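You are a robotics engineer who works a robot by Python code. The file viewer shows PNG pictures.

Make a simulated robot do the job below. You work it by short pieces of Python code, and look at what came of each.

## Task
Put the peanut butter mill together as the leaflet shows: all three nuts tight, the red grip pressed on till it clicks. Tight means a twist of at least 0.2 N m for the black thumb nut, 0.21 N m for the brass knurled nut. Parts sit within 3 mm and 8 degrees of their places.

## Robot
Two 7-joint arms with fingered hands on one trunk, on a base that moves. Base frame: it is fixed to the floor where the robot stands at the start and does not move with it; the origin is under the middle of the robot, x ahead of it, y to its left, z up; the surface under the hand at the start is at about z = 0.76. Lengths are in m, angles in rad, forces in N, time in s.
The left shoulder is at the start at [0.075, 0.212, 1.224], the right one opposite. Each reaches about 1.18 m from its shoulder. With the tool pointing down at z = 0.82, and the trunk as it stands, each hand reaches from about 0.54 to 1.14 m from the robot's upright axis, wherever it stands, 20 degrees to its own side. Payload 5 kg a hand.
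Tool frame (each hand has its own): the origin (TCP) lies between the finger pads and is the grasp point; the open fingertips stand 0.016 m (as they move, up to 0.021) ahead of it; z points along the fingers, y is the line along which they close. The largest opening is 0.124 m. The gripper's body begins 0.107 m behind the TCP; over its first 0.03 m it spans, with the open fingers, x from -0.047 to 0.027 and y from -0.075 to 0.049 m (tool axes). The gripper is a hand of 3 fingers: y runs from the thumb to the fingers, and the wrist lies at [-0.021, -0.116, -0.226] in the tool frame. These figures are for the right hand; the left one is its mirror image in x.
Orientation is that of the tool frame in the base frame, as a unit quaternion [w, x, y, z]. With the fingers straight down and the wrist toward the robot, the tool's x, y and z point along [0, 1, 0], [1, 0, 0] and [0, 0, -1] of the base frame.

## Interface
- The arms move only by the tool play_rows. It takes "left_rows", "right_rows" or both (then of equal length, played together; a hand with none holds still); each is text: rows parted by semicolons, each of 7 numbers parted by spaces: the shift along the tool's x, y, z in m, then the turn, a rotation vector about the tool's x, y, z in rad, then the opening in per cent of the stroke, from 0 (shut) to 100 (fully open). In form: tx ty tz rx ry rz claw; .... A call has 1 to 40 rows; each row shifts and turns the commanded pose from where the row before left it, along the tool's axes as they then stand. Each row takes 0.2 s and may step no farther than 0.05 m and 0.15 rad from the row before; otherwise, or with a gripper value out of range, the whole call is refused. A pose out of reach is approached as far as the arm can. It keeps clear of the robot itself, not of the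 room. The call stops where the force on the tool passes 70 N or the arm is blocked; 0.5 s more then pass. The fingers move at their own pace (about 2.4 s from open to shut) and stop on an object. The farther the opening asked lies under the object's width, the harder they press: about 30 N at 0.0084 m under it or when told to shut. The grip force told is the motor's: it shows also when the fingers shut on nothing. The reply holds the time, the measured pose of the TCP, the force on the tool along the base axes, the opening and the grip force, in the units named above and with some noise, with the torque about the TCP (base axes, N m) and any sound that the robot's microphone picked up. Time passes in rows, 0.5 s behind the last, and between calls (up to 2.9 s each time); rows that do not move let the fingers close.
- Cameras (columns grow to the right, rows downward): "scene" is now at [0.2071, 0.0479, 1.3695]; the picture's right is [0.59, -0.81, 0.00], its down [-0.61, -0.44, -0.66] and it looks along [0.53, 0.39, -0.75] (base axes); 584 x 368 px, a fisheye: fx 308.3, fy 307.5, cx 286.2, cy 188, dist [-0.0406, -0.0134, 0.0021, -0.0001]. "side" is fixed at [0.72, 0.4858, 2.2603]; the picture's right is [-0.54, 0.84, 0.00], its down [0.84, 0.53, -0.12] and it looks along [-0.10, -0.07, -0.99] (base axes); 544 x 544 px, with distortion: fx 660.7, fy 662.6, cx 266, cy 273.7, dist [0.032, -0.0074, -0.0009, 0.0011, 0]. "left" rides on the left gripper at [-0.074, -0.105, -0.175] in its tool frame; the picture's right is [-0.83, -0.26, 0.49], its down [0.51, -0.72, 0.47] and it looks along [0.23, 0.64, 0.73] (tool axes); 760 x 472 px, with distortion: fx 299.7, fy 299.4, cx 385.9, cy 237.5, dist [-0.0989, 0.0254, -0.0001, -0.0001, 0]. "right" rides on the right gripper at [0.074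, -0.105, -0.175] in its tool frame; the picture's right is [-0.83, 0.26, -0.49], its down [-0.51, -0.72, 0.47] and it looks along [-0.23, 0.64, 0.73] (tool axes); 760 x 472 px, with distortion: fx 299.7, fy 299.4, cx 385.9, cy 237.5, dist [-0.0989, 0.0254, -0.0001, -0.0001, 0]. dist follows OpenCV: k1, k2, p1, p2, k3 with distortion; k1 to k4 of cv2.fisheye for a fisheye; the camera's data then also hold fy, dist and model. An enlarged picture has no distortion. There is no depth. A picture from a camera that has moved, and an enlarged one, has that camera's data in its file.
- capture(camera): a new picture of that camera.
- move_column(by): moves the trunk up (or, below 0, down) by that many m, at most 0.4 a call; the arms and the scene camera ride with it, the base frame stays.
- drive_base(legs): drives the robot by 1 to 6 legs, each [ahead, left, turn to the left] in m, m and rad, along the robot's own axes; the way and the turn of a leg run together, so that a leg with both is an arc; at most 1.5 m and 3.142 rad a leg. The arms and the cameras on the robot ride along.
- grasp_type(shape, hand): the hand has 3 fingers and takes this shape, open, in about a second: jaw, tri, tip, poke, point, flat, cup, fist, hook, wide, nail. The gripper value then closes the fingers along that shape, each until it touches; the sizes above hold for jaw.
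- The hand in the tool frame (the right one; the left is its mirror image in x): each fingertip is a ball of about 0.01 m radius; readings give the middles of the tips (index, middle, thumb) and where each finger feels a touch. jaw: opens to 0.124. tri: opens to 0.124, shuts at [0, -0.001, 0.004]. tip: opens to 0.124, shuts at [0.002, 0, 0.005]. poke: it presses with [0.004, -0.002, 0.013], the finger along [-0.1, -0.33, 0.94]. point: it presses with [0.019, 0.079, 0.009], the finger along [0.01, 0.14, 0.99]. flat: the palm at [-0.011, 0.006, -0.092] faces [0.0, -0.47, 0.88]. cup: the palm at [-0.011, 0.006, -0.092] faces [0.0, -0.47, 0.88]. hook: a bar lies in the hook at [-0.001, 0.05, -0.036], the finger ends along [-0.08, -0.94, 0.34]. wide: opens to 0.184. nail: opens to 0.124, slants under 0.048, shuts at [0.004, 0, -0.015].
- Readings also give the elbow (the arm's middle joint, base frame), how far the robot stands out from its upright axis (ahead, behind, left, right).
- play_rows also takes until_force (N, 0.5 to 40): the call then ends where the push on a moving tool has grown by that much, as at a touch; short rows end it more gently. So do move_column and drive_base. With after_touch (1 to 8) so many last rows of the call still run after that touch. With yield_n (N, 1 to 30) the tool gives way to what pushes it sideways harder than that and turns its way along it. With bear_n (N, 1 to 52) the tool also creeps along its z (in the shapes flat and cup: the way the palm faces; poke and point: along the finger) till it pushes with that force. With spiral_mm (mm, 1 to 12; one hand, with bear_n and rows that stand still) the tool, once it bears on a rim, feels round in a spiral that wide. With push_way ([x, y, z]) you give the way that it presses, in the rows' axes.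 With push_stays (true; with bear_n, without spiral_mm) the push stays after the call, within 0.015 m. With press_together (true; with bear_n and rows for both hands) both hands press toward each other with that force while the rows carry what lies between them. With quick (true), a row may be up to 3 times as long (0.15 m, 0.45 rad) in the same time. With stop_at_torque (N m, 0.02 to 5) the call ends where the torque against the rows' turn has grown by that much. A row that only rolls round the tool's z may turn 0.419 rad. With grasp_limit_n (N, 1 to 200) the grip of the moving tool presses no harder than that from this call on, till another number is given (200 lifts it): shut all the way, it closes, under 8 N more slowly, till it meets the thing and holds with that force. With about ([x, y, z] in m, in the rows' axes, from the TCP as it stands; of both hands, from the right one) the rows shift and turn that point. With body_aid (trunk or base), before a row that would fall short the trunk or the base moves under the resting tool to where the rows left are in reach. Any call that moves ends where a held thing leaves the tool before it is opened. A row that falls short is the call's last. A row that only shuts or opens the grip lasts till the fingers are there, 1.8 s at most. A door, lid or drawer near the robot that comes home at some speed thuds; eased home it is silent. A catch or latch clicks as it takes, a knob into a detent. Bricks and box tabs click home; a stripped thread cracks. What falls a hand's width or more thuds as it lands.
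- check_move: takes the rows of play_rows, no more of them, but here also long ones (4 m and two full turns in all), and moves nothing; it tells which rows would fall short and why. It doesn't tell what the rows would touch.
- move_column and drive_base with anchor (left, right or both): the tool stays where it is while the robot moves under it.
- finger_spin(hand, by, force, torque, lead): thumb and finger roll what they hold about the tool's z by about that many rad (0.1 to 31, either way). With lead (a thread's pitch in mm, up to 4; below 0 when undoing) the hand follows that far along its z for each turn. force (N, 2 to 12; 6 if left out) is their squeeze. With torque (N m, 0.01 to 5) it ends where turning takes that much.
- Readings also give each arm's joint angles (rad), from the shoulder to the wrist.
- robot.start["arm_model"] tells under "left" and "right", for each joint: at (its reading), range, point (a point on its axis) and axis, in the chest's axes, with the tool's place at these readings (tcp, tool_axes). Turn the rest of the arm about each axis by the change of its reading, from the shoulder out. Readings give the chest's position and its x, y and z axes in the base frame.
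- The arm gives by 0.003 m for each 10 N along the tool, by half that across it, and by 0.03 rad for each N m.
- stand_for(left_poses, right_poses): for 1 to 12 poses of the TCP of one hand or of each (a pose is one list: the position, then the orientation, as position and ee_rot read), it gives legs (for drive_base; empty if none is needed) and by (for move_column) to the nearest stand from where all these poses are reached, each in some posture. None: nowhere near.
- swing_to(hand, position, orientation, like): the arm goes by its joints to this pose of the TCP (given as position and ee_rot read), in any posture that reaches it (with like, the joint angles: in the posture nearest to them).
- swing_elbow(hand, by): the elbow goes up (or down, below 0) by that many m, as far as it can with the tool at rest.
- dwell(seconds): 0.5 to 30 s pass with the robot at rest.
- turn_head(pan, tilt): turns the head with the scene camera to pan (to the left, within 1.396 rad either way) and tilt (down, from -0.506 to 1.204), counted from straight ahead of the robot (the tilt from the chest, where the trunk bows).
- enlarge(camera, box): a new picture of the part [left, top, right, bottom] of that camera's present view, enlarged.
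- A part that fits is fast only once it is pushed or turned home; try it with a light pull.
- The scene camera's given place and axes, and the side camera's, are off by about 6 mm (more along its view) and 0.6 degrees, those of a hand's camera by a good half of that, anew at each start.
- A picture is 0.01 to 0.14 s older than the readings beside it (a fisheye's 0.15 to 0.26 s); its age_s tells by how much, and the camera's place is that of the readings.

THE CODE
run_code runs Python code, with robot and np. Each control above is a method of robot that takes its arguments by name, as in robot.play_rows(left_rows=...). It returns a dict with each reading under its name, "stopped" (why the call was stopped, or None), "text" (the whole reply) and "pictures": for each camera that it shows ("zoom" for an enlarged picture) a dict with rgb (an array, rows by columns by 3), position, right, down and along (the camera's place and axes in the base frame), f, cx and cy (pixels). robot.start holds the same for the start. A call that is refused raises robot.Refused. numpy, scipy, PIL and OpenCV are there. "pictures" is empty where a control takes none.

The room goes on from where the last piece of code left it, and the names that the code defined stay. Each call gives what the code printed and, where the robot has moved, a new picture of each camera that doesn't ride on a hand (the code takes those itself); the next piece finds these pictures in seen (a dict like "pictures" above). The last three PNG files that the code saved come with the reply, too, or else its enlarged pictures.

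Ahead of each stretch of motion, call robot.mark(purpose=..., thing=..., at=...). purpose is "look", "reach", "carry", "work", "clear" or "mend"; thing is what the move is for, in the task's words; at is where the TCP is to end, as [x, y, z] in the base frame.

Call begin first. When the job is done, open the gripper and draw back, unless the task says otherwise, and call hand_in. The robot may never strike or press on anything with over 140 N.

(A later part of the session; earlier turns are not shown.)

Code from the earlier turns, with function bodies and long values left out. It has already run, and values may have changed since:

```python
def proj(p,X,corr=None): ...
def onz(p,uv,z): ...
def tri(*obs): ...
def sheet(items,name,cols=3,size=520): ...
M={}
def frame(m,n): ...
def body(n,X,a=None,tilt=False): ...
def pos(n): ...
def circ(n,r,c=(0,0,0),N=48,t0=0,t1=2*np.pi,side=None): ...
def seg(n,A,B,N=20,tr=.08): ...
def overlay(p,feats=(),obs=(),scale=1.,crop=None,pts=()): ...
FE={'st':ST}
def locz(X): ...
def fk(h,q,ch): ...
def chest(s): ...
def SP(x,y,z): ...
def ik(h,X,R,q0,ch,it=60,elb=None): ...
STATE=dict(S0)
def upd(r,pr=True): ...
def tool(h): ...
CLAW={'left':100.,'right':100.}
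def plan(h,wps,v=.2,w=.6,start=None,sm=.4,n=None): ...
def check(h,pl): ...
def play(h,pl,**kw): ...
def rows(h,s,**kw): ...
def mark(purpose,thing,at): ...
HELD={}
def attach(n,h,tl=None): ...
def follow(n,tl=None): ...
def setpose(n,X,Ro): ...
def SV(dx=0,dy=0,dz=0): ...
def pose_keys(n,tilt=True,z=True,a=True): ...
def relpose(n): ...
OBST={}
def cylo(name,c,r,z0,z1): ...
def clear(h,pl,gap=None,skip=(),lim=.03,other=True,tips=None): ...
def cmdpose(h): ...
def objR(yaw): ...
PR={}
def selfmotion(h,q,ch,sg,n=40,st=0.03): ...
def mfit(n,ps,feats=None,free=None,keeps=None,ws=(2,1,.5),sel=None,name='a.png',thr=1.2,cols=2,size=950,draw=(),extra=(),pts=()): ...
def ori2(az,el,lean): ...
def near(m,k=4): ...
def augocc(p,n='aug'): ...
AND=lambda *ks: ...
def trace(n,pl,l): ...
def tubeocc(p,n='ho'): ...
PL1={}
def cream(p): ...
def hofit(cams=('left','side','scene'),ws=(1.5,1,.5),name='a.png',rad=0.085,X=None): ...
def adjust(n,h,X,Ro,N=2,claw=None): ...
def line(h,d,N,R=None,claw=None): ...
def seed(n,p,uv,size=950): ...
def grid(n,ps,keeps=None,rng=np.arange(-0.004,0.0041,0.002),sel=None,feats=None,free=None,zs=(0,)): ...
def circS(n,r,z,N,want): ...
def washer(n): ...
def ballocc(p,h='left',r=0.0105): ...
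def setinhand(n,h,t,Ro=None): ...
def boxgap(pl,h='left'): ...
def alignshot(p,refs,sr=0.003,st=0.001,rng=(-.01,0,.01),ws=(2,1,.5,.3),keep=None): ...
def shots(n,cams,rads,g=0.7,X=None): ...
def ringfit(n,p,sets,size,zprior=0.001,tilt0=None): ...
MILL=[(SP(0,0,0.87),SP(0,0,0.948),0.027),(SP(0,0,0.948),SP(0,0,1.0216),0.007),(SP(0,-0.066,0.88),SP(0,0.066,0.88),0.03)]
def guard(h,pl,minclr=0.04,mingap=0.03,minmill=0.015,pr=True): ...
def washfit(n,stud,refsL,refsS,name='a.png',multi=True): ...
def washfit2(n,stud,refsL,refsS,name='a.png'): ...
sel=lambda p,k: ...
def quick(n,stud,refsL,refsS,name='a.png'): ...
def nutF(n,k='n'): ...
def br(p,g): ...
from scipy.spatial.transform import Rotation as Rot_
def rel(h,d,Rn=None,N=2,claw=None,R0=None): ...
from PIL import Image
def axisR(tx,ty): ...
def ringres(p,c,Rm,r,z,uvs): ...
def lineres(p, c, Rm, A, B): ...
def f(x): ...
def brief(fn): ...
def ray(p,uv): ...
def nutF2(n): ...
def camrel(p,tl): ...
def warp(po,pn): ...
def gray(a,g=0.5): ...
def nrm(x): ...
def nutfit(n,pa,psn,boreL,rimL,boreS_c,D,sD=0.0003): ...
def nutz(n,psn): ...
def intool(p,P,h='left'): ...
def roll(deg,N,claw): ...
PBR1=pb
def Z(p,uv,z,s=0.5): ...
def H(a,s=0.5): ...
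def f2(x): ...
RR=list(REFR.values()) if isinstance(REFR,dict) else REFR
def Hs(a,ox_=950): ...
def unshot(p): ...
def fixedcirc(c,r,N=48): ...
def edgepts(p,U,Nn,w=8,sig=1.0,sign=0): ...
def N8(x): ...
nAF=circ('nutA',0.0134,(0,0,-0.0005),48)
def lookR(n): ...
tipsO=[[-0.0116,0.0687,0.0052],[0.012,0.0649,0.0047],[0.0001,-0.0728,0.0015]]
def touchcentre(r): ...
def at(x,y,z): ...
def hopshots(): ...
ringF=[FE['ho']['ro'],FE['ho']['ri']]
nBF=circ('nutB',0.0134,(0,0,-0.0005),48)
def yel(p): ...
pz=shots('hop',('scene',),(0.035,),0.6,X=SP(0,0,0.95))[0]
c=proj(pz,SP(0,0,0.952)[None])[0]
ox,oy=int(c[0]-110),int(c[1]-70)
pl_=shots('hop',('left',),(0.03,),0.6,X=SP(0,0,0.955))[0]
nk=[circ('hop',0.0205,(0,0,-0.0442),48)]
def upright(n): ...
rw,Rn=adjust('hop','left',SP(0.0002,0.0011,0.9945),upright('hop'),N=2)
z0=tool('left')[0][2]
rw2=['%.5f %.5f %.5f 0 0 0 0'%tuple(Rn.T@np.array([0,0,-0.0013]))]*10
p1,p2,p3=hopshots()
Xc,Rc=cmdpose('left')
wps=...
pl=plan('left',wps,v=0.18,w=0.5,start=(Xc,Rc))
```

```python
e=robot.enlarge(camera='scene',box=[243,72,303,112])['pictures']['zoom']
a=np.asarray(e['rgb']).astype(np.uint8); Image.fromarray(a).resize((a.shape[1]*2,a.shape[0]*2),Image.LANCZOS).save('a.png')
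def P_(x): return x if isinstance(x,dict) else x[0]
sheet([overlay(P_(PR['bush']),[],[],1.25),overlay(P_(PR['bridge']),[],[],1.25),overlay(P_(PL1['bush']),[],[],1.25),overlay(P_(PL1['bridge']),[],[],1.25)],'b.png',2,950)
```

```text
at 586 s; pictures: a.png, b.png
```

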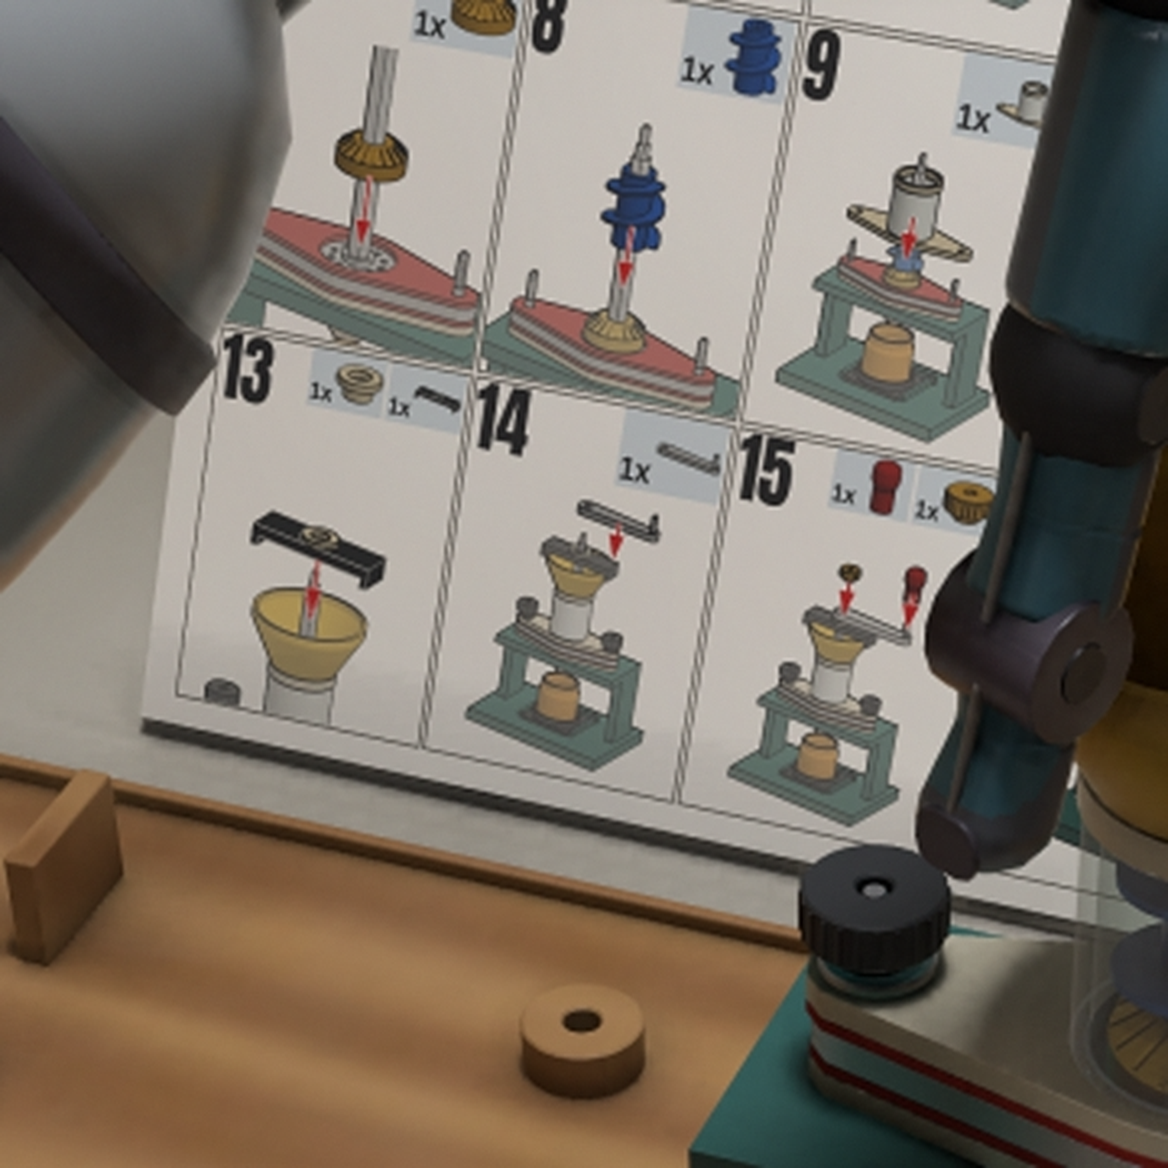

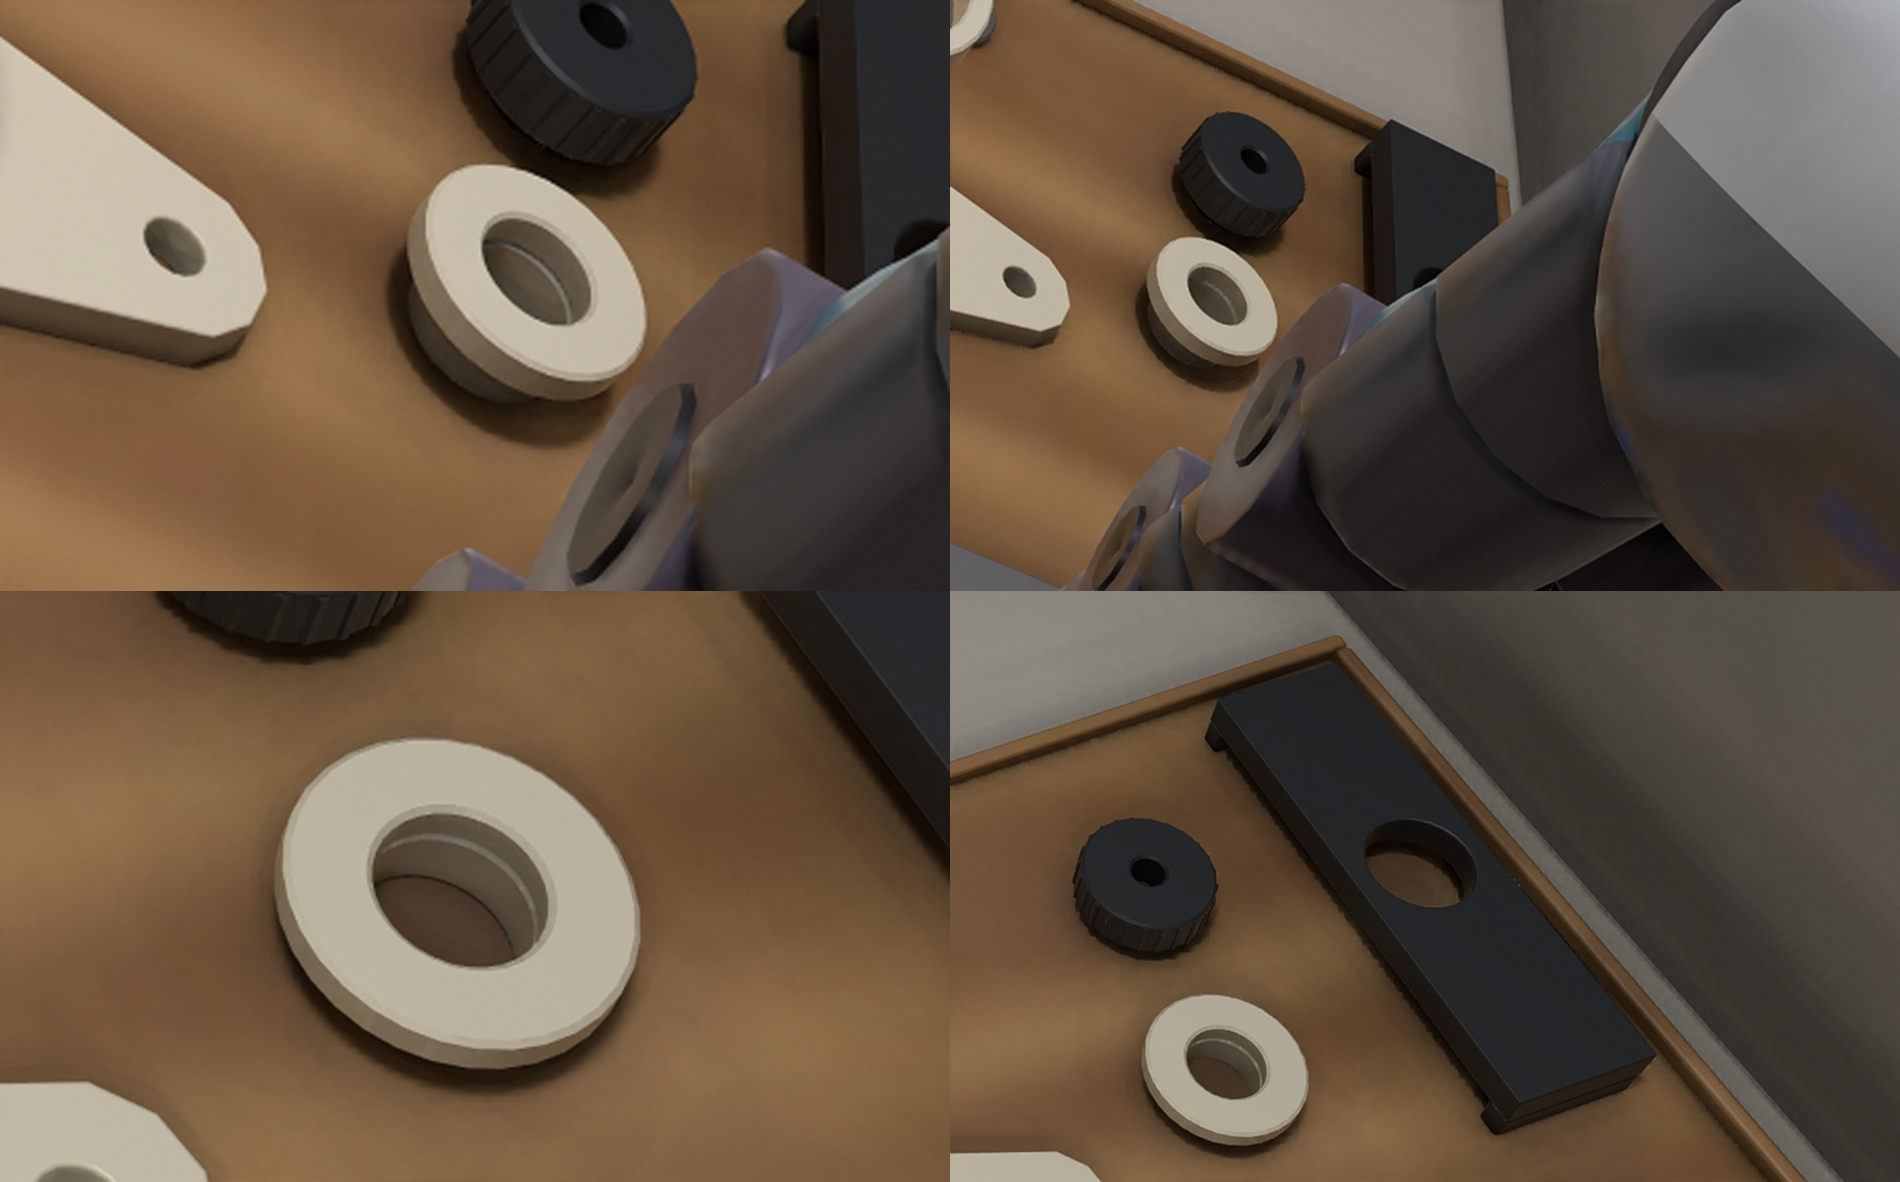

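```python
pD=unshot(shots('hop',('side',),(0.075,),0.6,X=SP(0.105,-0.455,0.78))[0])
Image.fromarray(np.asarray(overlay(pD,[],[],2.5))).save('a.png')
pb1=P_(PL1['bridge'])
Image.fromarray(np.asarray(overlay(br(pb1,0.6),[],[],2.0))).save('b.png')
print(np.round(pos('hop'),4)); brief(body); brief(seg)
```

```text
[0.5961 0.4136 0.9866]
body (n, X, a=None, tilt=False) . map + NULL float X . UNPACK_SEQ M n '.x' + STORE_SUBS M n '.y' + STORE_SUBS M n '.z' + STORE_SUBS a to L1 float + NULL a . M n '.a' + STORE_SUBS tilt TO_BOOL to L2 0.0 M n '.rx' + STORE_SUBS 0.0 M n '.ry' + STORE_SUBS None None
seg (n, A, B, N=20, tr=0.08) n A B N t . np linspace + NULL|self tr 1 tr - N . None None BUILD_SLIC None BUILD_TUPL BINARY_SUB t A B N n t BUILD_TUPL <code object f at 0x55850eebe180, file "<string>", line 50> MAKE_FUNCT closure f f RETURN_VAL
at 586 s; pictures: a.png, b.png
```

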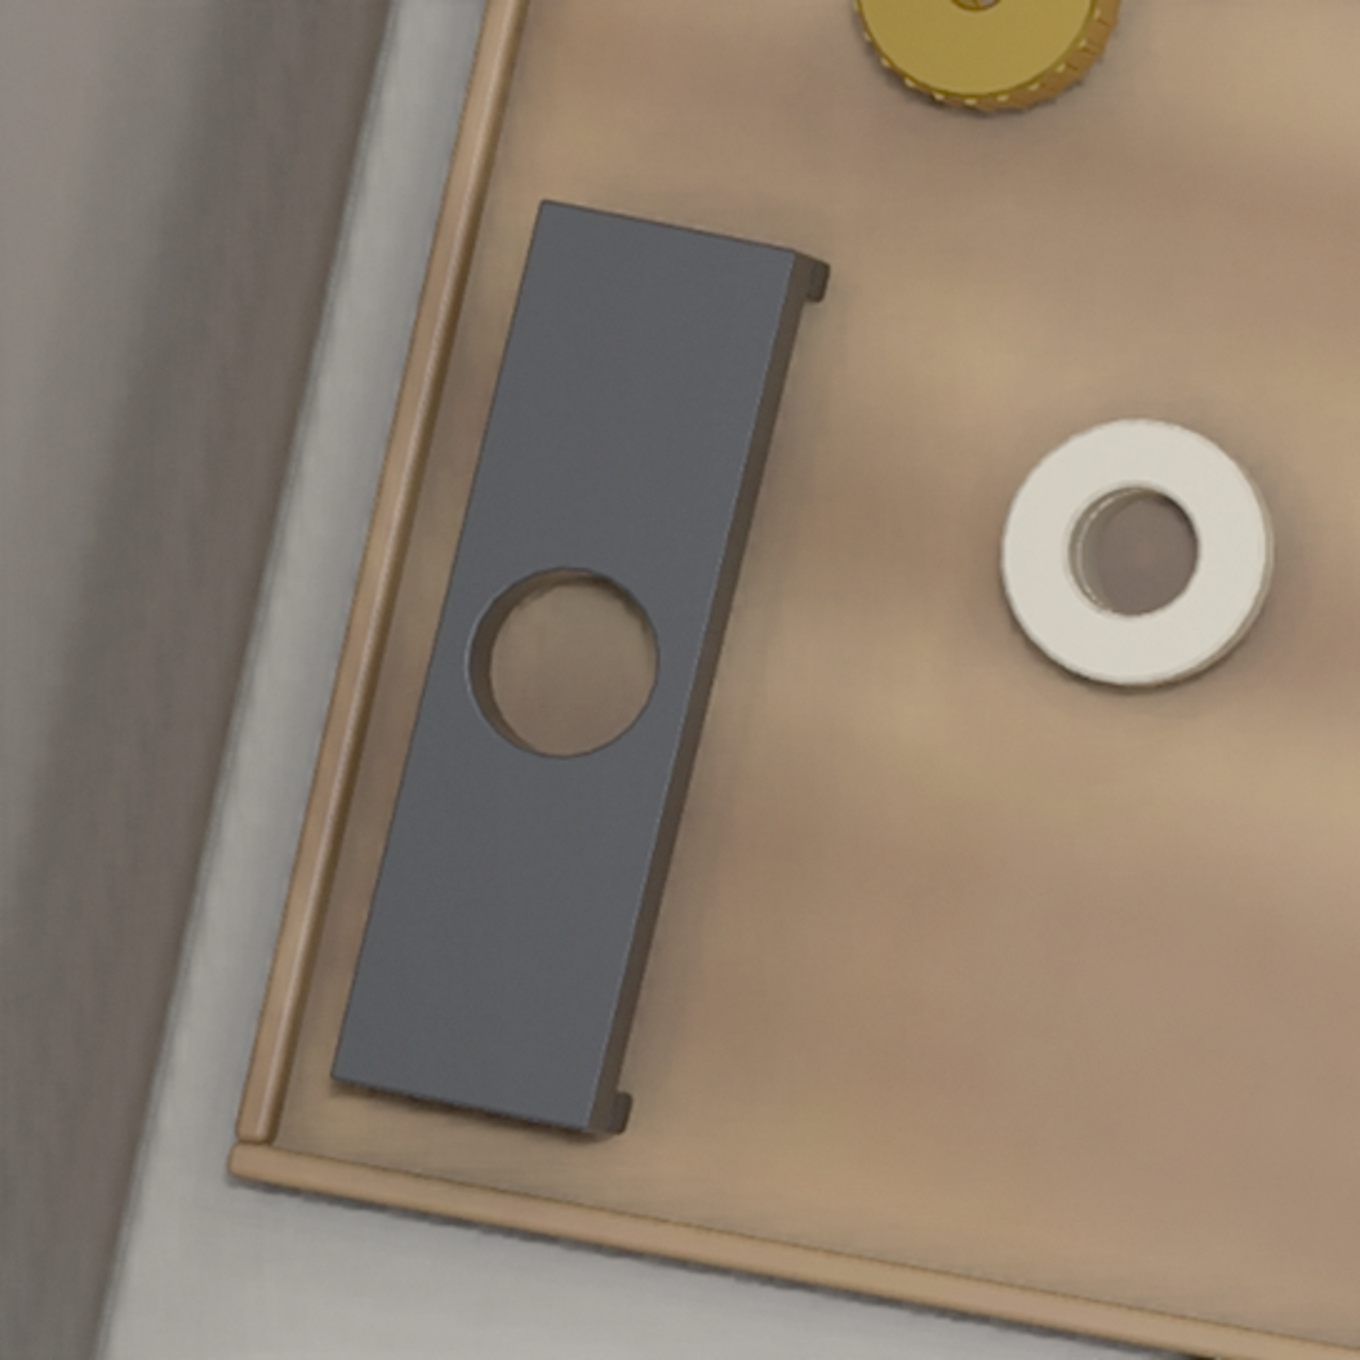

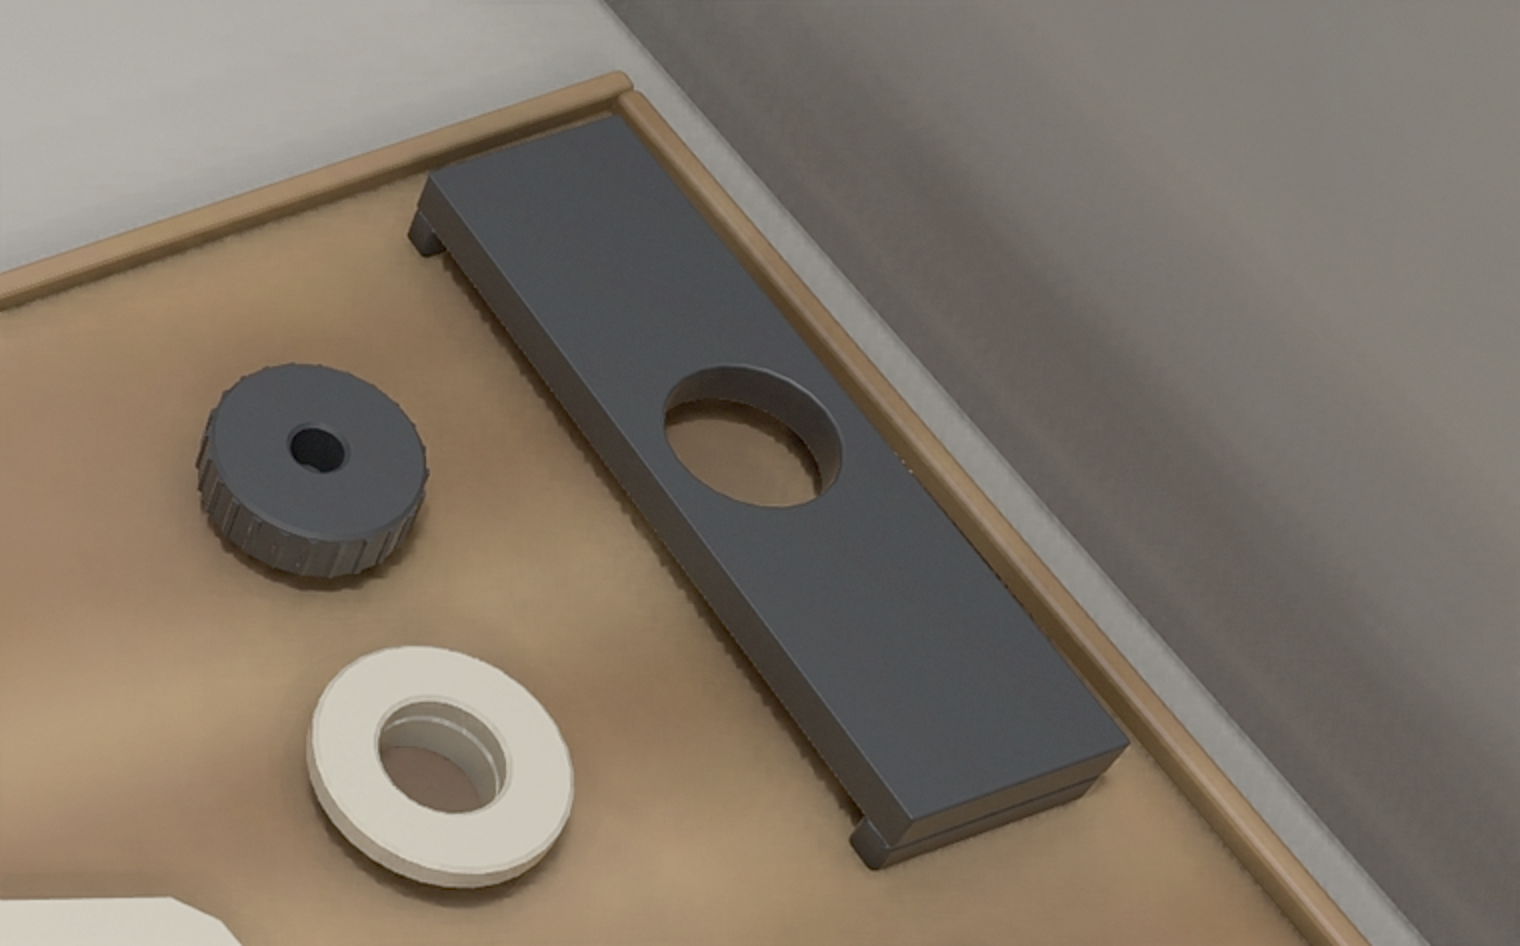

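```python
def H2(a,s): return (np.array(a,float)+0.5)/s-0.5
cs={'nearL':((795,250),(912,819),(1349,252)),'nearR':((544,201),(1127,742),(1395,33)),'farL':((585,1129),(431,176),None),'farR':((332,1076),(617,114),None)}
for k,(a,b,c) in cs.items():
    P,e=tri((pD,H2(a,2.5)),(pb1,H2(b,2))); print(k,np.round(locz(P),4),np.round(e*1e3,1),'side@.780',np.round(locz(onz(pD,H2(a,2.5),0.78)),4))
for nm,a,z in [('legbot nearL',(829,270),0.7658),('leg inner',(822,301),0.7658),('leg far in',(631,1097),0.7658),('leg far out',(626,1132),0.7658),('hole c',(563,662),0.78),('hole e',(659,662),0.78),('rim in',(420,1171),0.768),('rim out',(414,1205),0.768),('rimR in',(300,1000),0.768),('wall',(250,680),0.76),('wall2',(385,40),0.76),('wall3',(110,1330),0.76),('bush c',(1134,552),0.778),('bush e',(1266,552),0.778)]:
    print(nm,np.round(locz(onz(pD,H2(a,2.5),z)),4))
# heights at the near-left corner from the hand picture
P0=tri((pD,H2((795,250),2.5)),(pb1,H2((912,819),2)))[0]
for nm,uv in [('plate bottom',(893,850)),('leg bottom',(880,868))]:
    zs=np.linspace(0,0.02,201); U=proj(pb1,P0-np.c_[0*zs,0*zs,zs]); i=np.linalg.norm(U-H2(uv,2),axis=1).argmin(); print(nm,zs[i])
print(OBST['wallR'])
```

```text
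nearL [ 0.0575 -0.4562  0.7773] [0.1 0.1] side@.780 [ 0.0576 -0.4554  0.78  ]
nearR [ 0.057  -0.4856  0.7771] [0. 0.] side@.780 [ 0.0571 -0.4846  0.78  ]
farL [ 0.1592 -0.4584  0.7774] [0. 0.] side@.780 [ 0.1592 -0.4576  0.78  ]
farR [ 0.1584 -0.4874  0.7785] [0.1 0.1] side@.780 [ 0.1584 -0.487   0.78  ]
legbot nearL [ 0.0583 -0.4556  0.7658]
leg inner [ 0.062  -0.4556  0.7658]
leg far in [ 0.1549 -0.4578  0.7658]
leg far out [ 0.1588 -0.4575  0.7658]
hole c [ 0.1081 -0.4713  0.78  ]
hole e [ 0.1061 -0.4606  0.78  ]
rim in [ 0.1673 -0.4789  0.768 ]
rim out [ 0.1712 -0.4787  0.768 ]
rimR in [ 0.1507 -0.4965  0.768 ]
wall [ 0.116  -0.5128  0.76  ]
wall2 [ 0.041  -0.5135  0.76  ]
wall3 [ 0.1913 -0.5125  0.76  ]
bush c [ 0.0844 -0.4109  0.778 ]
bush e [ 0.0817 -0.3962  0.778 ]
plate bottom 0.0077
leg bottom 0.0125
('b', array([-2, -1,  0]), array([ 1.   , -0.518,  3.   ]))
at 586 s; pictures: none, as the robot has not moved
```

```python
body('bri',SP(0.108,-0.4717,0.7788),a=0.0,tilt=True)
setpose('bri',SP(0.108,-0.4717,0.7788),objR(-1.1)); relpose('bri')
BL,BW=0.0509,0.0146
def briF(n='bri'):
    return {'eL':seg(n,(-BL,BW,0),(BL,BW,0),30,0.03),'eR':seg(n,(-BL,-BW,0),(BL,-BW,0),30,0.03),'eN':seg(n,(-BL,-BW,0),(-BL,BW,0),10),'eF':seg(n,(BL,-BW,0),(BL,BW,0),10),'hole':circ(n,0.0109,(0,0,0),36)}
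FE['bri']=briF()
Rb=ori2(-7,0,18)
MID=np.array([0,-0.0005,0.004])
Xb=SP(0.1085,-0.472,0.7805)-Rb@MID
Xc,Rc=cmdpose('left')
Xm=SP(0.05,-0.2,1.04); Rm_=ori2(-10,0,10)
pl=plan('left',[(Xc+SV(0,0,0.035),Rc,{'v':0.1,'claw':100}),(SP(0.0,-0.015,1.052),ori2(-16,0,3),{'v':0.12}),(Xm,Rm_,{'v':0.2})],v=0.18,w=0.5,start=(Xc,Rc))
def up(R,d): return -R[:,2]*d
pl2=plan('left',[(SP(0.095,-0.38,0.92),ori2(-8,0,17),{'claw':88}),(Xb+SV(0,0.012,0.06),Rb,{'v':0.12}),(Xb+SV(0,0.003,0.022),Rb,{'v':0.08})],v=0.22,w=0.5,start=(Xm,Rm_))
plall=plan('left',[(Xc+SV(0,0,0.035),Rc),(SP(0.0,-0.015,1.052),ori2(-16,0,3)),(Xm,Rm_),(SP(0.095,-0.38,0.92),ori2(-8,0,17)),(Xb+SV(0,0.012,0.06),Rb),(Xb,Rb)],v=0.2,w=0.5,start=(Xc,Rc))
guard('left',plall); clear('left',plall,gap=0.108,skip=('hopOn','hopOn2','bridge','table'))
for yw in (-96,):
    Rf=ori2(yw,0,18)
    pl3=plan('left',[(Xc+SV(0,0,0.035),Rc),(SP(0.0,-0.015,1.052),ori2(-16,0,3)),(Xm,Rm_),(SP(0.095,-0.38,0.92),ori2(-8,0,17)),(Xb,Rb),(SP(0.10,-0.42,0.88),Rb),(SP(0.06,-0.2,1.02),ori2(-55,0,18)),(SP(0.0,-0.02,1.06),Rf),(SP(0,0,0.995),Rf)],v=0.2,w=0.5,start=(Xc,Rc))
    guard('left',pl3)
```

```text
bri at [ 0.108  -0.4717  0.7788] yaw -1.10 top leans (x,y) deg [0. 0.]
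guard: rows 19 clr [0.15  0.091 0.116] armgap 0.184 mill 0.095(row 12) margin 0.36(j6) err 0.0000 q [ 1.45  0.04 -0.7   0.9   0.37 -1.01  0.8 ]
clear: wallR 14.3 mm (row 19), bnut 0.8 mm (row 19)
guard: rows 39 clr [0.15  0.102 0.124] armgap 0.193 mill 0.051(row 26) margin -0.00(j6) err 0.0000 q [ 1.53  0.65 -0.46  1.11  1.57 -1.98 -0.93]
Traceback (most recent call last):
  File "code326", line 20, in <module>
    guard('left',pl3)
    ~~~~~^^^^^^^^^^^^
  File "code233", line 12, in guard
    assert cl.min()>minclr and min(gp)>mingap and mg.min()>0.0 and min(ml)>minmill, 'unsafe path'
           ^^^^^^^^^^^^^^^^^^^^^^^^^^^^^^^^^^^^^^^^^^^^^^^^^^^^^^^^^^^^^^^^^^^^^^^
AssertionError: unsafe path
at 586 s; pictures: scene, side
```

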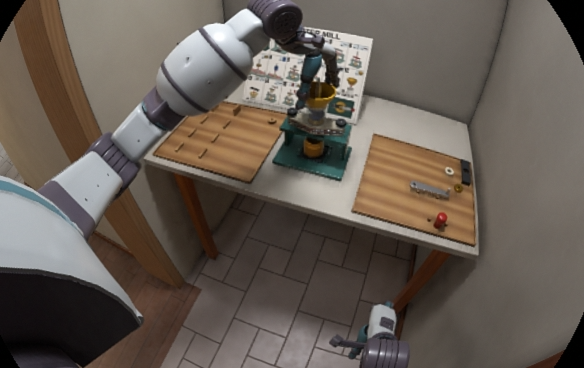

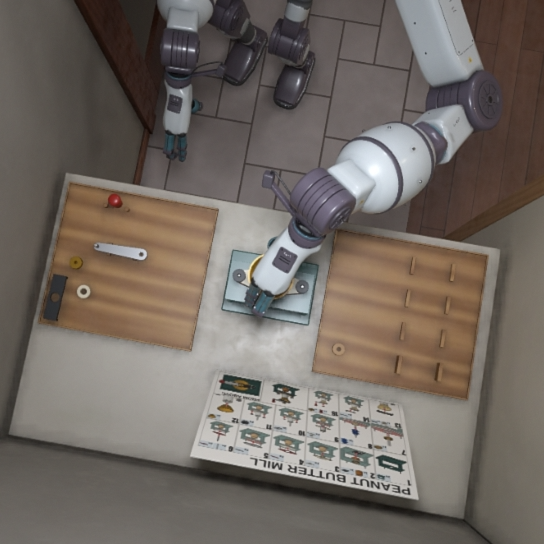

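```python
print([np.round(j['range'],2).tolist() for j in robot.start['arm_model']['left']['joints']] if 'joints' in robot.start['arm_model']['left'] else robot.start['arm_model']['left'])
brief(check)
def longrows(h,poses):
    X,R=cmdpose(h); out=[]
    for Xn,Rn in poses:
        t=R.T@(Xn-X); w=Rot_.from_matrix(R.T@Rn).as_rotvec(); out.append('%.5f %.5f %.5f %.5f %.5f %.5f 90'%(*t,*w)); X,R=Xn,Rn
    return '; '.join(out)
for ln in (18,12,6,0):
    Rf=ori2(-96,0,ln); Rb_=ori2(-7,0,max(ln,12))
    poses=[(SP(0.0,-0.015,1.052),ori2(-16,0,3)),(Xm,Rm_),(Xb,Rb_),(SP(0.10,-0.42,0.88),Rb_),(SP(0.06,-0.2,1.02),ori2(-55,0,ln)),(SP(0.0,-0.02,1.05),Rf),(SP(0,0,0.995),Rf)]
    rr=robot.check_move(left_rows=longrows('left',poses)); print(ln,rr['text'][:700])
```

```text
{'at': [0.44244, 1.10043, 0.70215, 2.03715, 1.22993, -1.68302, 0.14067], 'range': [[-1.15192, 2.96706], [-0.40143, 2.56563], [-2.56563, 2.56563], [0.03491, 2.51327], [-2.86234, 2.86234], [-2.00713, 2.00713], [-3.00197, 3.00197]], 'point': [[0.02, 0.1279, 0.0], [0.02, 0.2117, 0.0], [0.0478, 0.3397, -0.0588], [0.1287, 0.6487, -0.1655], [0.1858, 0.6623, -0.032], [0.2785, 0.6205, 0.2505], [0.3285, 0.6205, 0.2276]], 'axis': [[0.0, -1.0, 0.0], [0.9037, 0.0, 0.4281], [-0.194, -0.8914, 0.4095], [0.8751, -0.346, -0.3385], [-0.3088, 0.1394, -0.9408], [-0.0586, -0.9901, -0.1274], [-0.9087, 0.0001, 0.4174]], 'slides': [False, False, False, False, False, False, False], 'tcp': [0.4874, 0.5991, 0.107], 'tool_axes': [[0.0001, 1.0, 0.0], [0.8802, 0.0, 0.4745], [0.4745, -0.0001, -0.8802]]}
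check (h, pl) . sim + NULL h, pl . POP_TOP print + NULL robot check_move . () BUILD_MAP h '_rows' + torows + NULL pl . BUILD_MAP DICT_MERGE CALL_FUNCT 'text' BINARY_SUB . POP_TOP None
18 every row is in reach
left fingertips at the last pose, as now bent (base frame): [[0.604, 0.343, 0.994], [0.625, 0.352, 0.986], [0.575, 0.478, 0.991]]
12 every row is in reach
left fingertips at the last pose, as now bent (base frame): [[0.605, 0.343, 0.993], [0.626, 0.352, 0.988], [0.576, 0.478, 0.991]]
6 every row is in reach
left fingertips at the last pose, as now bent (base frame): [[0.605, 0.343, 0.991], [0.627, 0.352, 0.989], [0.576, 0.478, 0.991]]
0 every row is in reach
left fingertips at the last pose, as now bent (base frame): [[0.605, 0.343, 0.99], [0.627, 0.353, 0.99], [0.577, 0.478, 0.991]]
at 586 s; pictures: scene, side
```

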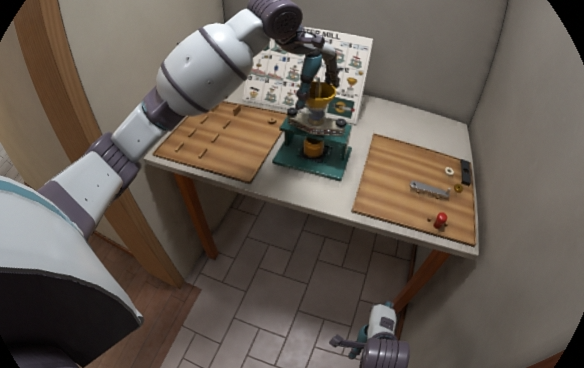

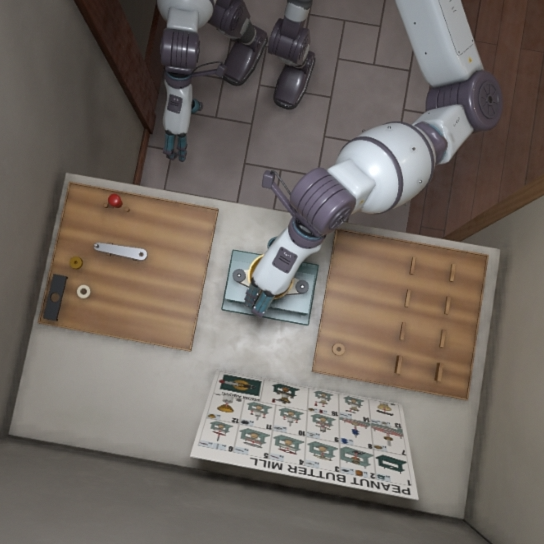

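```python
brief(selfmotion); brief(ik); brief(fk); brief(guard); brief(chest)
```

```text
selfmotion (h, q, ch, sg, n=40, st=0.03) . fk + NULL h, q ch . UNPACK_SEQ x0, R0 POP_TOP _, q copy + NULL|self . q None prev BUILD_LIST out range + NULL n . GET_ITER EXTENDED_A to L6 i jac + NULL h, q ch . J np linalg svd + NULL|self J . 2 BINARY_SUB -1 BINARY_SUB nv prev to L2 nv np sign + NULL|self nv 2 BINARY_SUB . * sg * nv to L3 nv, prev @ 0 bool(<) to L3 nv UNARY_NEGA nv nv prev, q st, nv * + q range + NULL 3 . GET_ITER to L5 _ fk + NULL h, q ch . UNPACK_SEQ x, R pts _a np r_ x0, x - cv2 Rodrigues + NULL|self R0, R T @ . 0 BINARY_SUB ravel + NULL|self . BUILD_TUPL BINARY_SUB e q np linalg pinv + NULL|self jac + NULL h, q ch . . e @ + q to L4 END_FOR POP_TOP out append + NULL|self q copy + NULL|self . fk + NULL h, q ch . 2 BINARY_SUB BUILD_TUPL . POP_TOP EXTENDED_A to L1 END_FOR POP_TOP out RETURN_VAL
ik (h, X, R, q0, ch, it=60, elb=None) . np array + NULL|self AM h BINARY_SUB 'range' BINARY_SUB . T UNPACK_SEQ lo, hi np array + NULL|self q0 float . q range + NULL it . GET_ITER EXTENDED_A to L4 _ fk + NULL h, q ch . UNPACK_SEQ x, Rr pts, ax np r_ X, x - 0.3 rv + NULL R, Rr T @ . * BUILD_TUPL BINARY_SUB e np vstack + NULL|self np cross + NULL|self ax, x pts - . T 0.3 ax T * BUILD_LIST . J J T np linalg solve + NULL|self J J T @ 0.0001 np eye + NULL|self 6 . * + e . @ dq elb to L2 np zeros + NULL|self (3, 7) . Je np cross + NULL|self ax None 3 BINARY_SLI pts 3 BINARY_SUB pts None 3 BINARY_SLI - . T Je None None BUILD_SLIC None 3 BUILD_SLIC BUILD_TUPL STORE_SUBS np linalg svd + NULL|self J . 2 BINARY_SUB -1 BINARY_SUB nv Je nv @ v dq nv np clip + NULL|self 0.5 v elb, pts 3 BINARY_SUB - @ * v v @ 0.001 + / -0.1 0.1 . * += dq np abs + NULL|self dq . max + NULL|self . s q dq min + NULL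 1 0.3 s 1e-09 + / . * + q s 1e-05 bool(<) t
fk (h, q, ch) . AM h BINARY_SUB a np eye + NULL|self 3 . R np zeros + NULL|self 3 . t BUILD_LIST pts BUILD_LIST axs range + NULL 7 . GET_ITER to L2 i np array + NULL|self a 'axis' BINARY_SUB i BINARY_SUB . w, w np linalg norm + NULL|self w . / w np array + NULL|self a 'point' BINARY_SUB i BINARY_SUB . p_ pts append + NULL|self R, p_ @ t + . POP_TOP axs append + NULL|self R, w @ . POP_TOP cv2 Rodrigues + NULL|self w, q i BINARY_SUB a 'at' BINARY_SUB i BINARY_SUB - * . 0 BINARY_SUB Ri, R p_, Ri p_ @ - @ t + t, R Ri @ R to L1 END_FOR POP_TOP ch UNPACK_SEQ Rc, oc Rc, R np array + NULL|self a 'tcp' BINARY_SUB . @ t + @ oc + Rc, R @ np array + NULL|self a 'tool_axes' BINARY_SUB . T @ np array + NULL|self pts . Rc T @ oc + np array + NULL|self axs . Rc T @ BUILD_TUPL RETURN_VAL
guard (h, pl, minclr=0.04, mingap=0.03, minmill=0.015, pr=True) ch o qo . chest + NULL STATE . ch np array + NULL|self STATE h '_joint angles' + BINARY_SUB . q, h 'right' bool(==) to L1 'left' to L2 'right' o np array + NULL|self STATE o '_joint angles' + BINARY_SUB . qo BUILD_LIST cl BUILD_LIST mg BUILD_LIST er BUILD_LIST gp BUILD_LIST ml pl 1 BINARY_SUB GET_ITER to L6 UNPACK_SEQ Xi, Qi c ik + NULL h, Xi Qi, q ch 10 ('it',) CALL_KW UNPACK_SEQ q, e m_ pts cl append + NULL|self wallclear + NULL armpts + NULL pts . CALL_FUNCT . POP_TOP mg append + NULL|self m_ . POP_TOP er append + NULL|self e . POP_TOP caps + NULL h, q ch . 0 BINARY_SUB cp gp append + NULL|self min + NULL ch o qo BUILD_TUPL <code object <genexpr> at 0x7efdaf39ead0, file "code233", line 7> MAKE_FUNCT closure cp 1 None BINARY_SLI GET_ITER . . . POP_TOP cp 1 BINARY_SUB pts 5 BINARY_SUB Xi, Qi np array + NULL|self 0.02 h 'left' bool(==) to L4 1 to L5 -1 * -0.075 -0.17 BUILD_LIST . @ + 0.0
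chest (s) . np array + NULL|self s 'chest axes' BINARY_SUB . T np array + NULL|self s 'chest position' BINARY_SUB . BUILD_TUPL RETURN_VAL
at 586 s; pictures: none, as the robot has not moved
```

```python
ch=chest(STATE); q0=np.array([1.53,0.65,-0.46,1.11,1.57,-1.98,-0.93])
for zz in (0.995,1.045):
  for ln in (18,):
    Rf=ori2(-96,0,ln)
    q,e,m_,pts=ik('left',SP(0,0,zz),Rf,q0,ch)
    print(zz,ln,np.round(q,2),e,m_,np.round(locz(pts[3]),2))
    for sg in (1,-1):
        for qq,pp_ in selfmotion('left',q,ch,sg,n=40,st=0.03)[7::8]:
            print('   ',sg,np.round(qq,2),np.round(locz(pp_[3]),3))
```

```text
0.995 18 [ 1.53  0.65 -0.46  1.11  1.57 -1.98 -0.93] 2.335102561758226e-10 [1.4338 1.0496 2.105  1.0784 1.2922 0.0256 2.0742] [-0.3   0.21  1.05]
    1 [ 1.5   0.57 -0.3   1.11  1.43 -2.07 -0.93] [-0.3    0.186  1.033]
    1 [ 1.48  0.49 -0.15  1.11  1.29 -2.15 -0.96] [-0.298  0.156  1.018]
    1 [ 1.47  0.41 -0.02  1.11  1.14 -2.23 -0.99] [-0.295  0.125  1.007]
    1 [ 1.47  0.34  0.11  1.11  0.97 -2.31 -1.05] [-0.293  0.093  1.002]
    1 [ 1.49  0.26  0.24  1.11  0.8  -2.37 -1.12] [-0.291  0.062  1.001]
    -1 [ 1.59  0.71 -0.63  1.11  1.7  -1.9  -0.93] [-0.303  0.236  1.076]
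    -1 [ 1.65  0.77 -0.8   1.11  1.82 -1.82 -0.95] [-0.303  0.254  1.102]
    -1 [ 1.73  0.82 -0.97  1.11  1.93 -1.75 -0.97] [-0.304  0.268  1.128]
    -1 [ 1.82  0.85 -1.15  1.11  2.03 -1.68 -1.  ] [-0.304  0.278  1.154]
    -1 [ 1.91  0.87 -1.33  1.11  2.14 -1.62 -1.04] [-0.304  0.283  1.181]
1.045 18 [ 1.6   0.64 -0.45  1.11  1.59 -2.03 -0.88] 4.553000777778959e-10 [ 1.3701  1.0464  2.1112  1.0773  1.2729 -0.0227  2.1254] [-0.29  0.21  1.08]
    1 [ 1.56  0.57 -0.3   1.11  1.45 -2.12 -0.88] [-0.288  0.182  1.057]
    1 [ 1.54  0.49 -0.15  1.11  1.31 -2.2  -0.9 ] [-0.285  0.152  1.042]
    1 [ 1.53  0.41 -0.01  1.11  1.15 -2.28 -0.94] [-0.282  0.12   1.032]
    1 [ 1.54  0.33  0.12  1.11  0.99 -2.36 -0.99] [-0.28   0.088  1.028]
    1 [ 1.55  0.26  0.24  1.11  0.82 -2.42 -1.06] [-0.277  0.058  1.028]
    -1 [ 1.65  0.71 -0.62  1.11  1.72 -1.95 -0.88] [-0.294  0.233  1.098]
    -1 [ 1.71  0.77 -0.79  1.11  1.83 -1.87 -0.9 ] [-0.296  0.252  1.123]
    -1 [ 1.79  0.81 -0.97  1.11  1.94 -1.79 -0.93] [-0.298  0.266  1.149]
    -1 [ 1.88  0.85 -1.15  1.11  2.05 -1.73 -0.96] [-0.3    0.276  1.175]
    -1 [ 1.97  0.87 -1.33  1.11  2.15 -1.67 -0.99] [-0.301  0.282  1.202]
at 586 s; pictures: none, as the robot has not moved
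```

```python
mark('clear','hopper',Xm)
r=play('left',pl)
r=robot.grasp_type(shape='tip',hand='left'); upd(r,False); CLAW['left']=100
mark('reach','bridge',Xb)
pl2=plan('left',[(SP(0.095,-0.38,0.92),ori2(-8,0,17),{'claw':88}),(Xb+SV(0,0.014,0.06),Rb,{'v':0.12}),(Xb+SV(0,0.004,0.022),Rb,{'v':0.07})],v=0.22,w=0.5,start=cmdpose('left'))
guard('left',pl2); clear('left',pl2,gap=0.108)
r=play('left',pl2)
r=robot.dwell(seconds=0.5); upd(r,False)
p1=unshot(shots('bri',('left',),(0.075,),0.6)[0]); p2=unshot(shots('bri',('scene',),(0.075,),0.6)[0]); p3=unshot(shots('bri',('side',),(0.085,),0.6)[0])
sheet([overlay(p,list(FE['bri'].values()),[],s_) for p,s_ in((p1,1.25),(p2,1.6),(p3,1.7))],'a.png',2,950)
```

```text
left t 589.0 at [ 0.0502 -0.2004  1.0396] ang [-10.29   9.74   0.14] F [-0.3  0.   0. ] T [ 0.03  0.01 -0.02] gap 0.1229 grip 0.0
   tips [[-0.0124, 0.0706, 0.004], [0.0127, 0.0713, 0.0052], [0.0003, -0.0722, 0.0023]] q [1.463, 0.487, -0.518, 1.632, 0.642, -1.623, 0.665] elb [-0.3   0.14  1.01] clr [0.309 0.336 0.204]
   ! left joints allow a turn about the tool's z of: [2.443, -2.618]
   ! stops so far: 1
guard: rows 15 clr [0.313 0.095 0.127] armgap 0.190 mill 0.096(row 5) margin 0.39(j6) err 0.0000 q [ 1.45  0.05 -0.68  0.95  0.38 -1.06  0.8 ]
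clear: wallR 29.8 mm (row 15), table 25.4 mm (row 15), bnut 15.0 mm (row 15), bridge 13.4 mm (row 15)
left t 594.9 at [ 0.1093 -0.4693  0.8039] ang [-7.21 18.33 -0.36] F [ 0.5 -0.6  0.2] T [0.04 0.02 0.02] gap 0.1085 grip 0.1
   tips [[-0.0001, 0.0637, 0.0051], [0.0132, -0.0039, -0.0559], [0.0004, -0.0662, 0.0025]] q [1.452, 0.04, -0.674, 0.934, 0.38, -1.051, 0.792] elb [-0.32 -0.07  0.97] clr [0.498 0.094 0.126]
   ! left joints allow a turn about the tool's z of: [1.222, -1.047]
   ! stops so far: 1
at 595 s; pictures: scene, side, a.png
```

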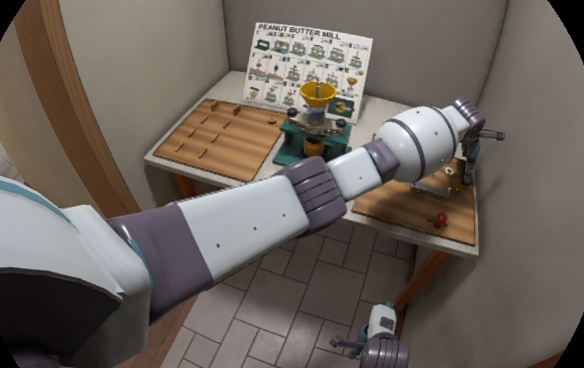

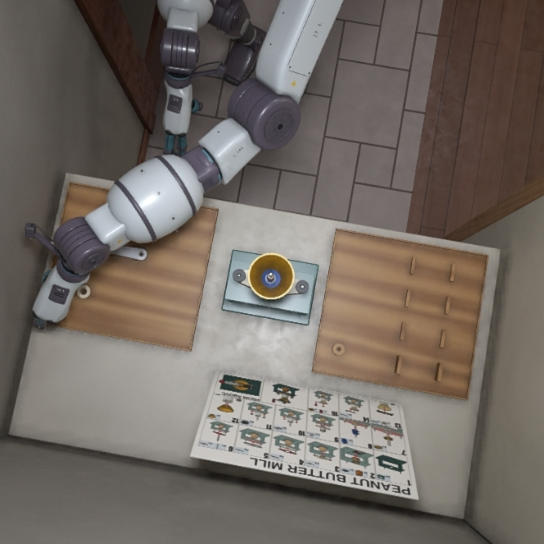

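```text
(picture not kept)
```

```python
alignshot(p1,list(FE['bri'].values()),0.002,0.002,rng=(0,))
lB=intool(p1,pos('bri')); X,R=tool('left'); print(lB, R.T@(pos('bri')-X))
Rb=ori2(-7,1.5,18)
mid=np.array([0.0002,-0.0012,0.0038])
off=(X+R@lB)-pos('bri')   # reading-frame offset
Xt=SP(0.1078,-0.4715,0.7770)+off-Rb@mid
for nm,t in (('idx',(0,0.0637,0.0051)),('th',(0.0004,-0.0662,0.0025))): print(nm,np.round(locz(Xt+Rb@np.array(t)-off),4))
d=Xt-X; print(d)
rw=rel('left',np.r_[d[:2],d[2]*0.5],Rb,3)+rel('left',[0,0,d[2]*0.5],N=6,R0=Rb)
r=rows('left','; '.join(rw),until_force=3)
def tipsW(r,off=0):
    X,R=tool('left'); return [np.round(locz(X+R@np.array(t)-off),4) for t in r['left_fingertips']]
print(tipsW(r,off))
p1=unshot(shots('bri',('left',),(0.075,),0.6)[0]); p2=unshot(shots('bri',('scene',),(0.075,),0.6)[0])
sheet([overlay(p,list(FE['bri'].values()),[],s_) for p,s_ in((p1,1.25),(p2,1.6))],'a.png',2,950)
```

```text
align left support 46 of 79 [-0.8 -1.3 -1.9  0.4  1.   2.4] res 1.22
[ 0.0045 -0.0013  0.0223] [ 0.0054 -0.0007  0.0246]
idx [ 0.1722 -0.48    0.7775]
th [ 0.0433 -0.463   0.7765]
[-0.0001 -0.0017 -0.0206]
left t 597.6 at [ 0.1071 -0.4707  0.7833] ang [-6.59 17.75  1.45] F [-0.1  0.1 -0.2] T [-0.04  0.02  0.  ] gap 0.1085 grip 0.0
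   tips [[-0.0001, 0.0637, 0.0051], [0.0132, -0.0039, -0.0559], [0.0004, -0.0662, 0.0025]] q [1.426, 0.038, -0.686, 0.935, 0.33, -1.007, 0.82] elb [-0.33 -0.07  0.96] clr [0.499 0.091 0.11 ]
   ! left joints allow a turn about the tool's z of: [1.222, -1.047]
   ! stops so far: 1
[array([ 0.1709, -0.4796,  0.7775]), array([ 0.106 , -0.4406,  0.8298]), array([ 0.042 , -0.4634,  0.7766])]
at 598 s; pictures: scene, side, a.png
```

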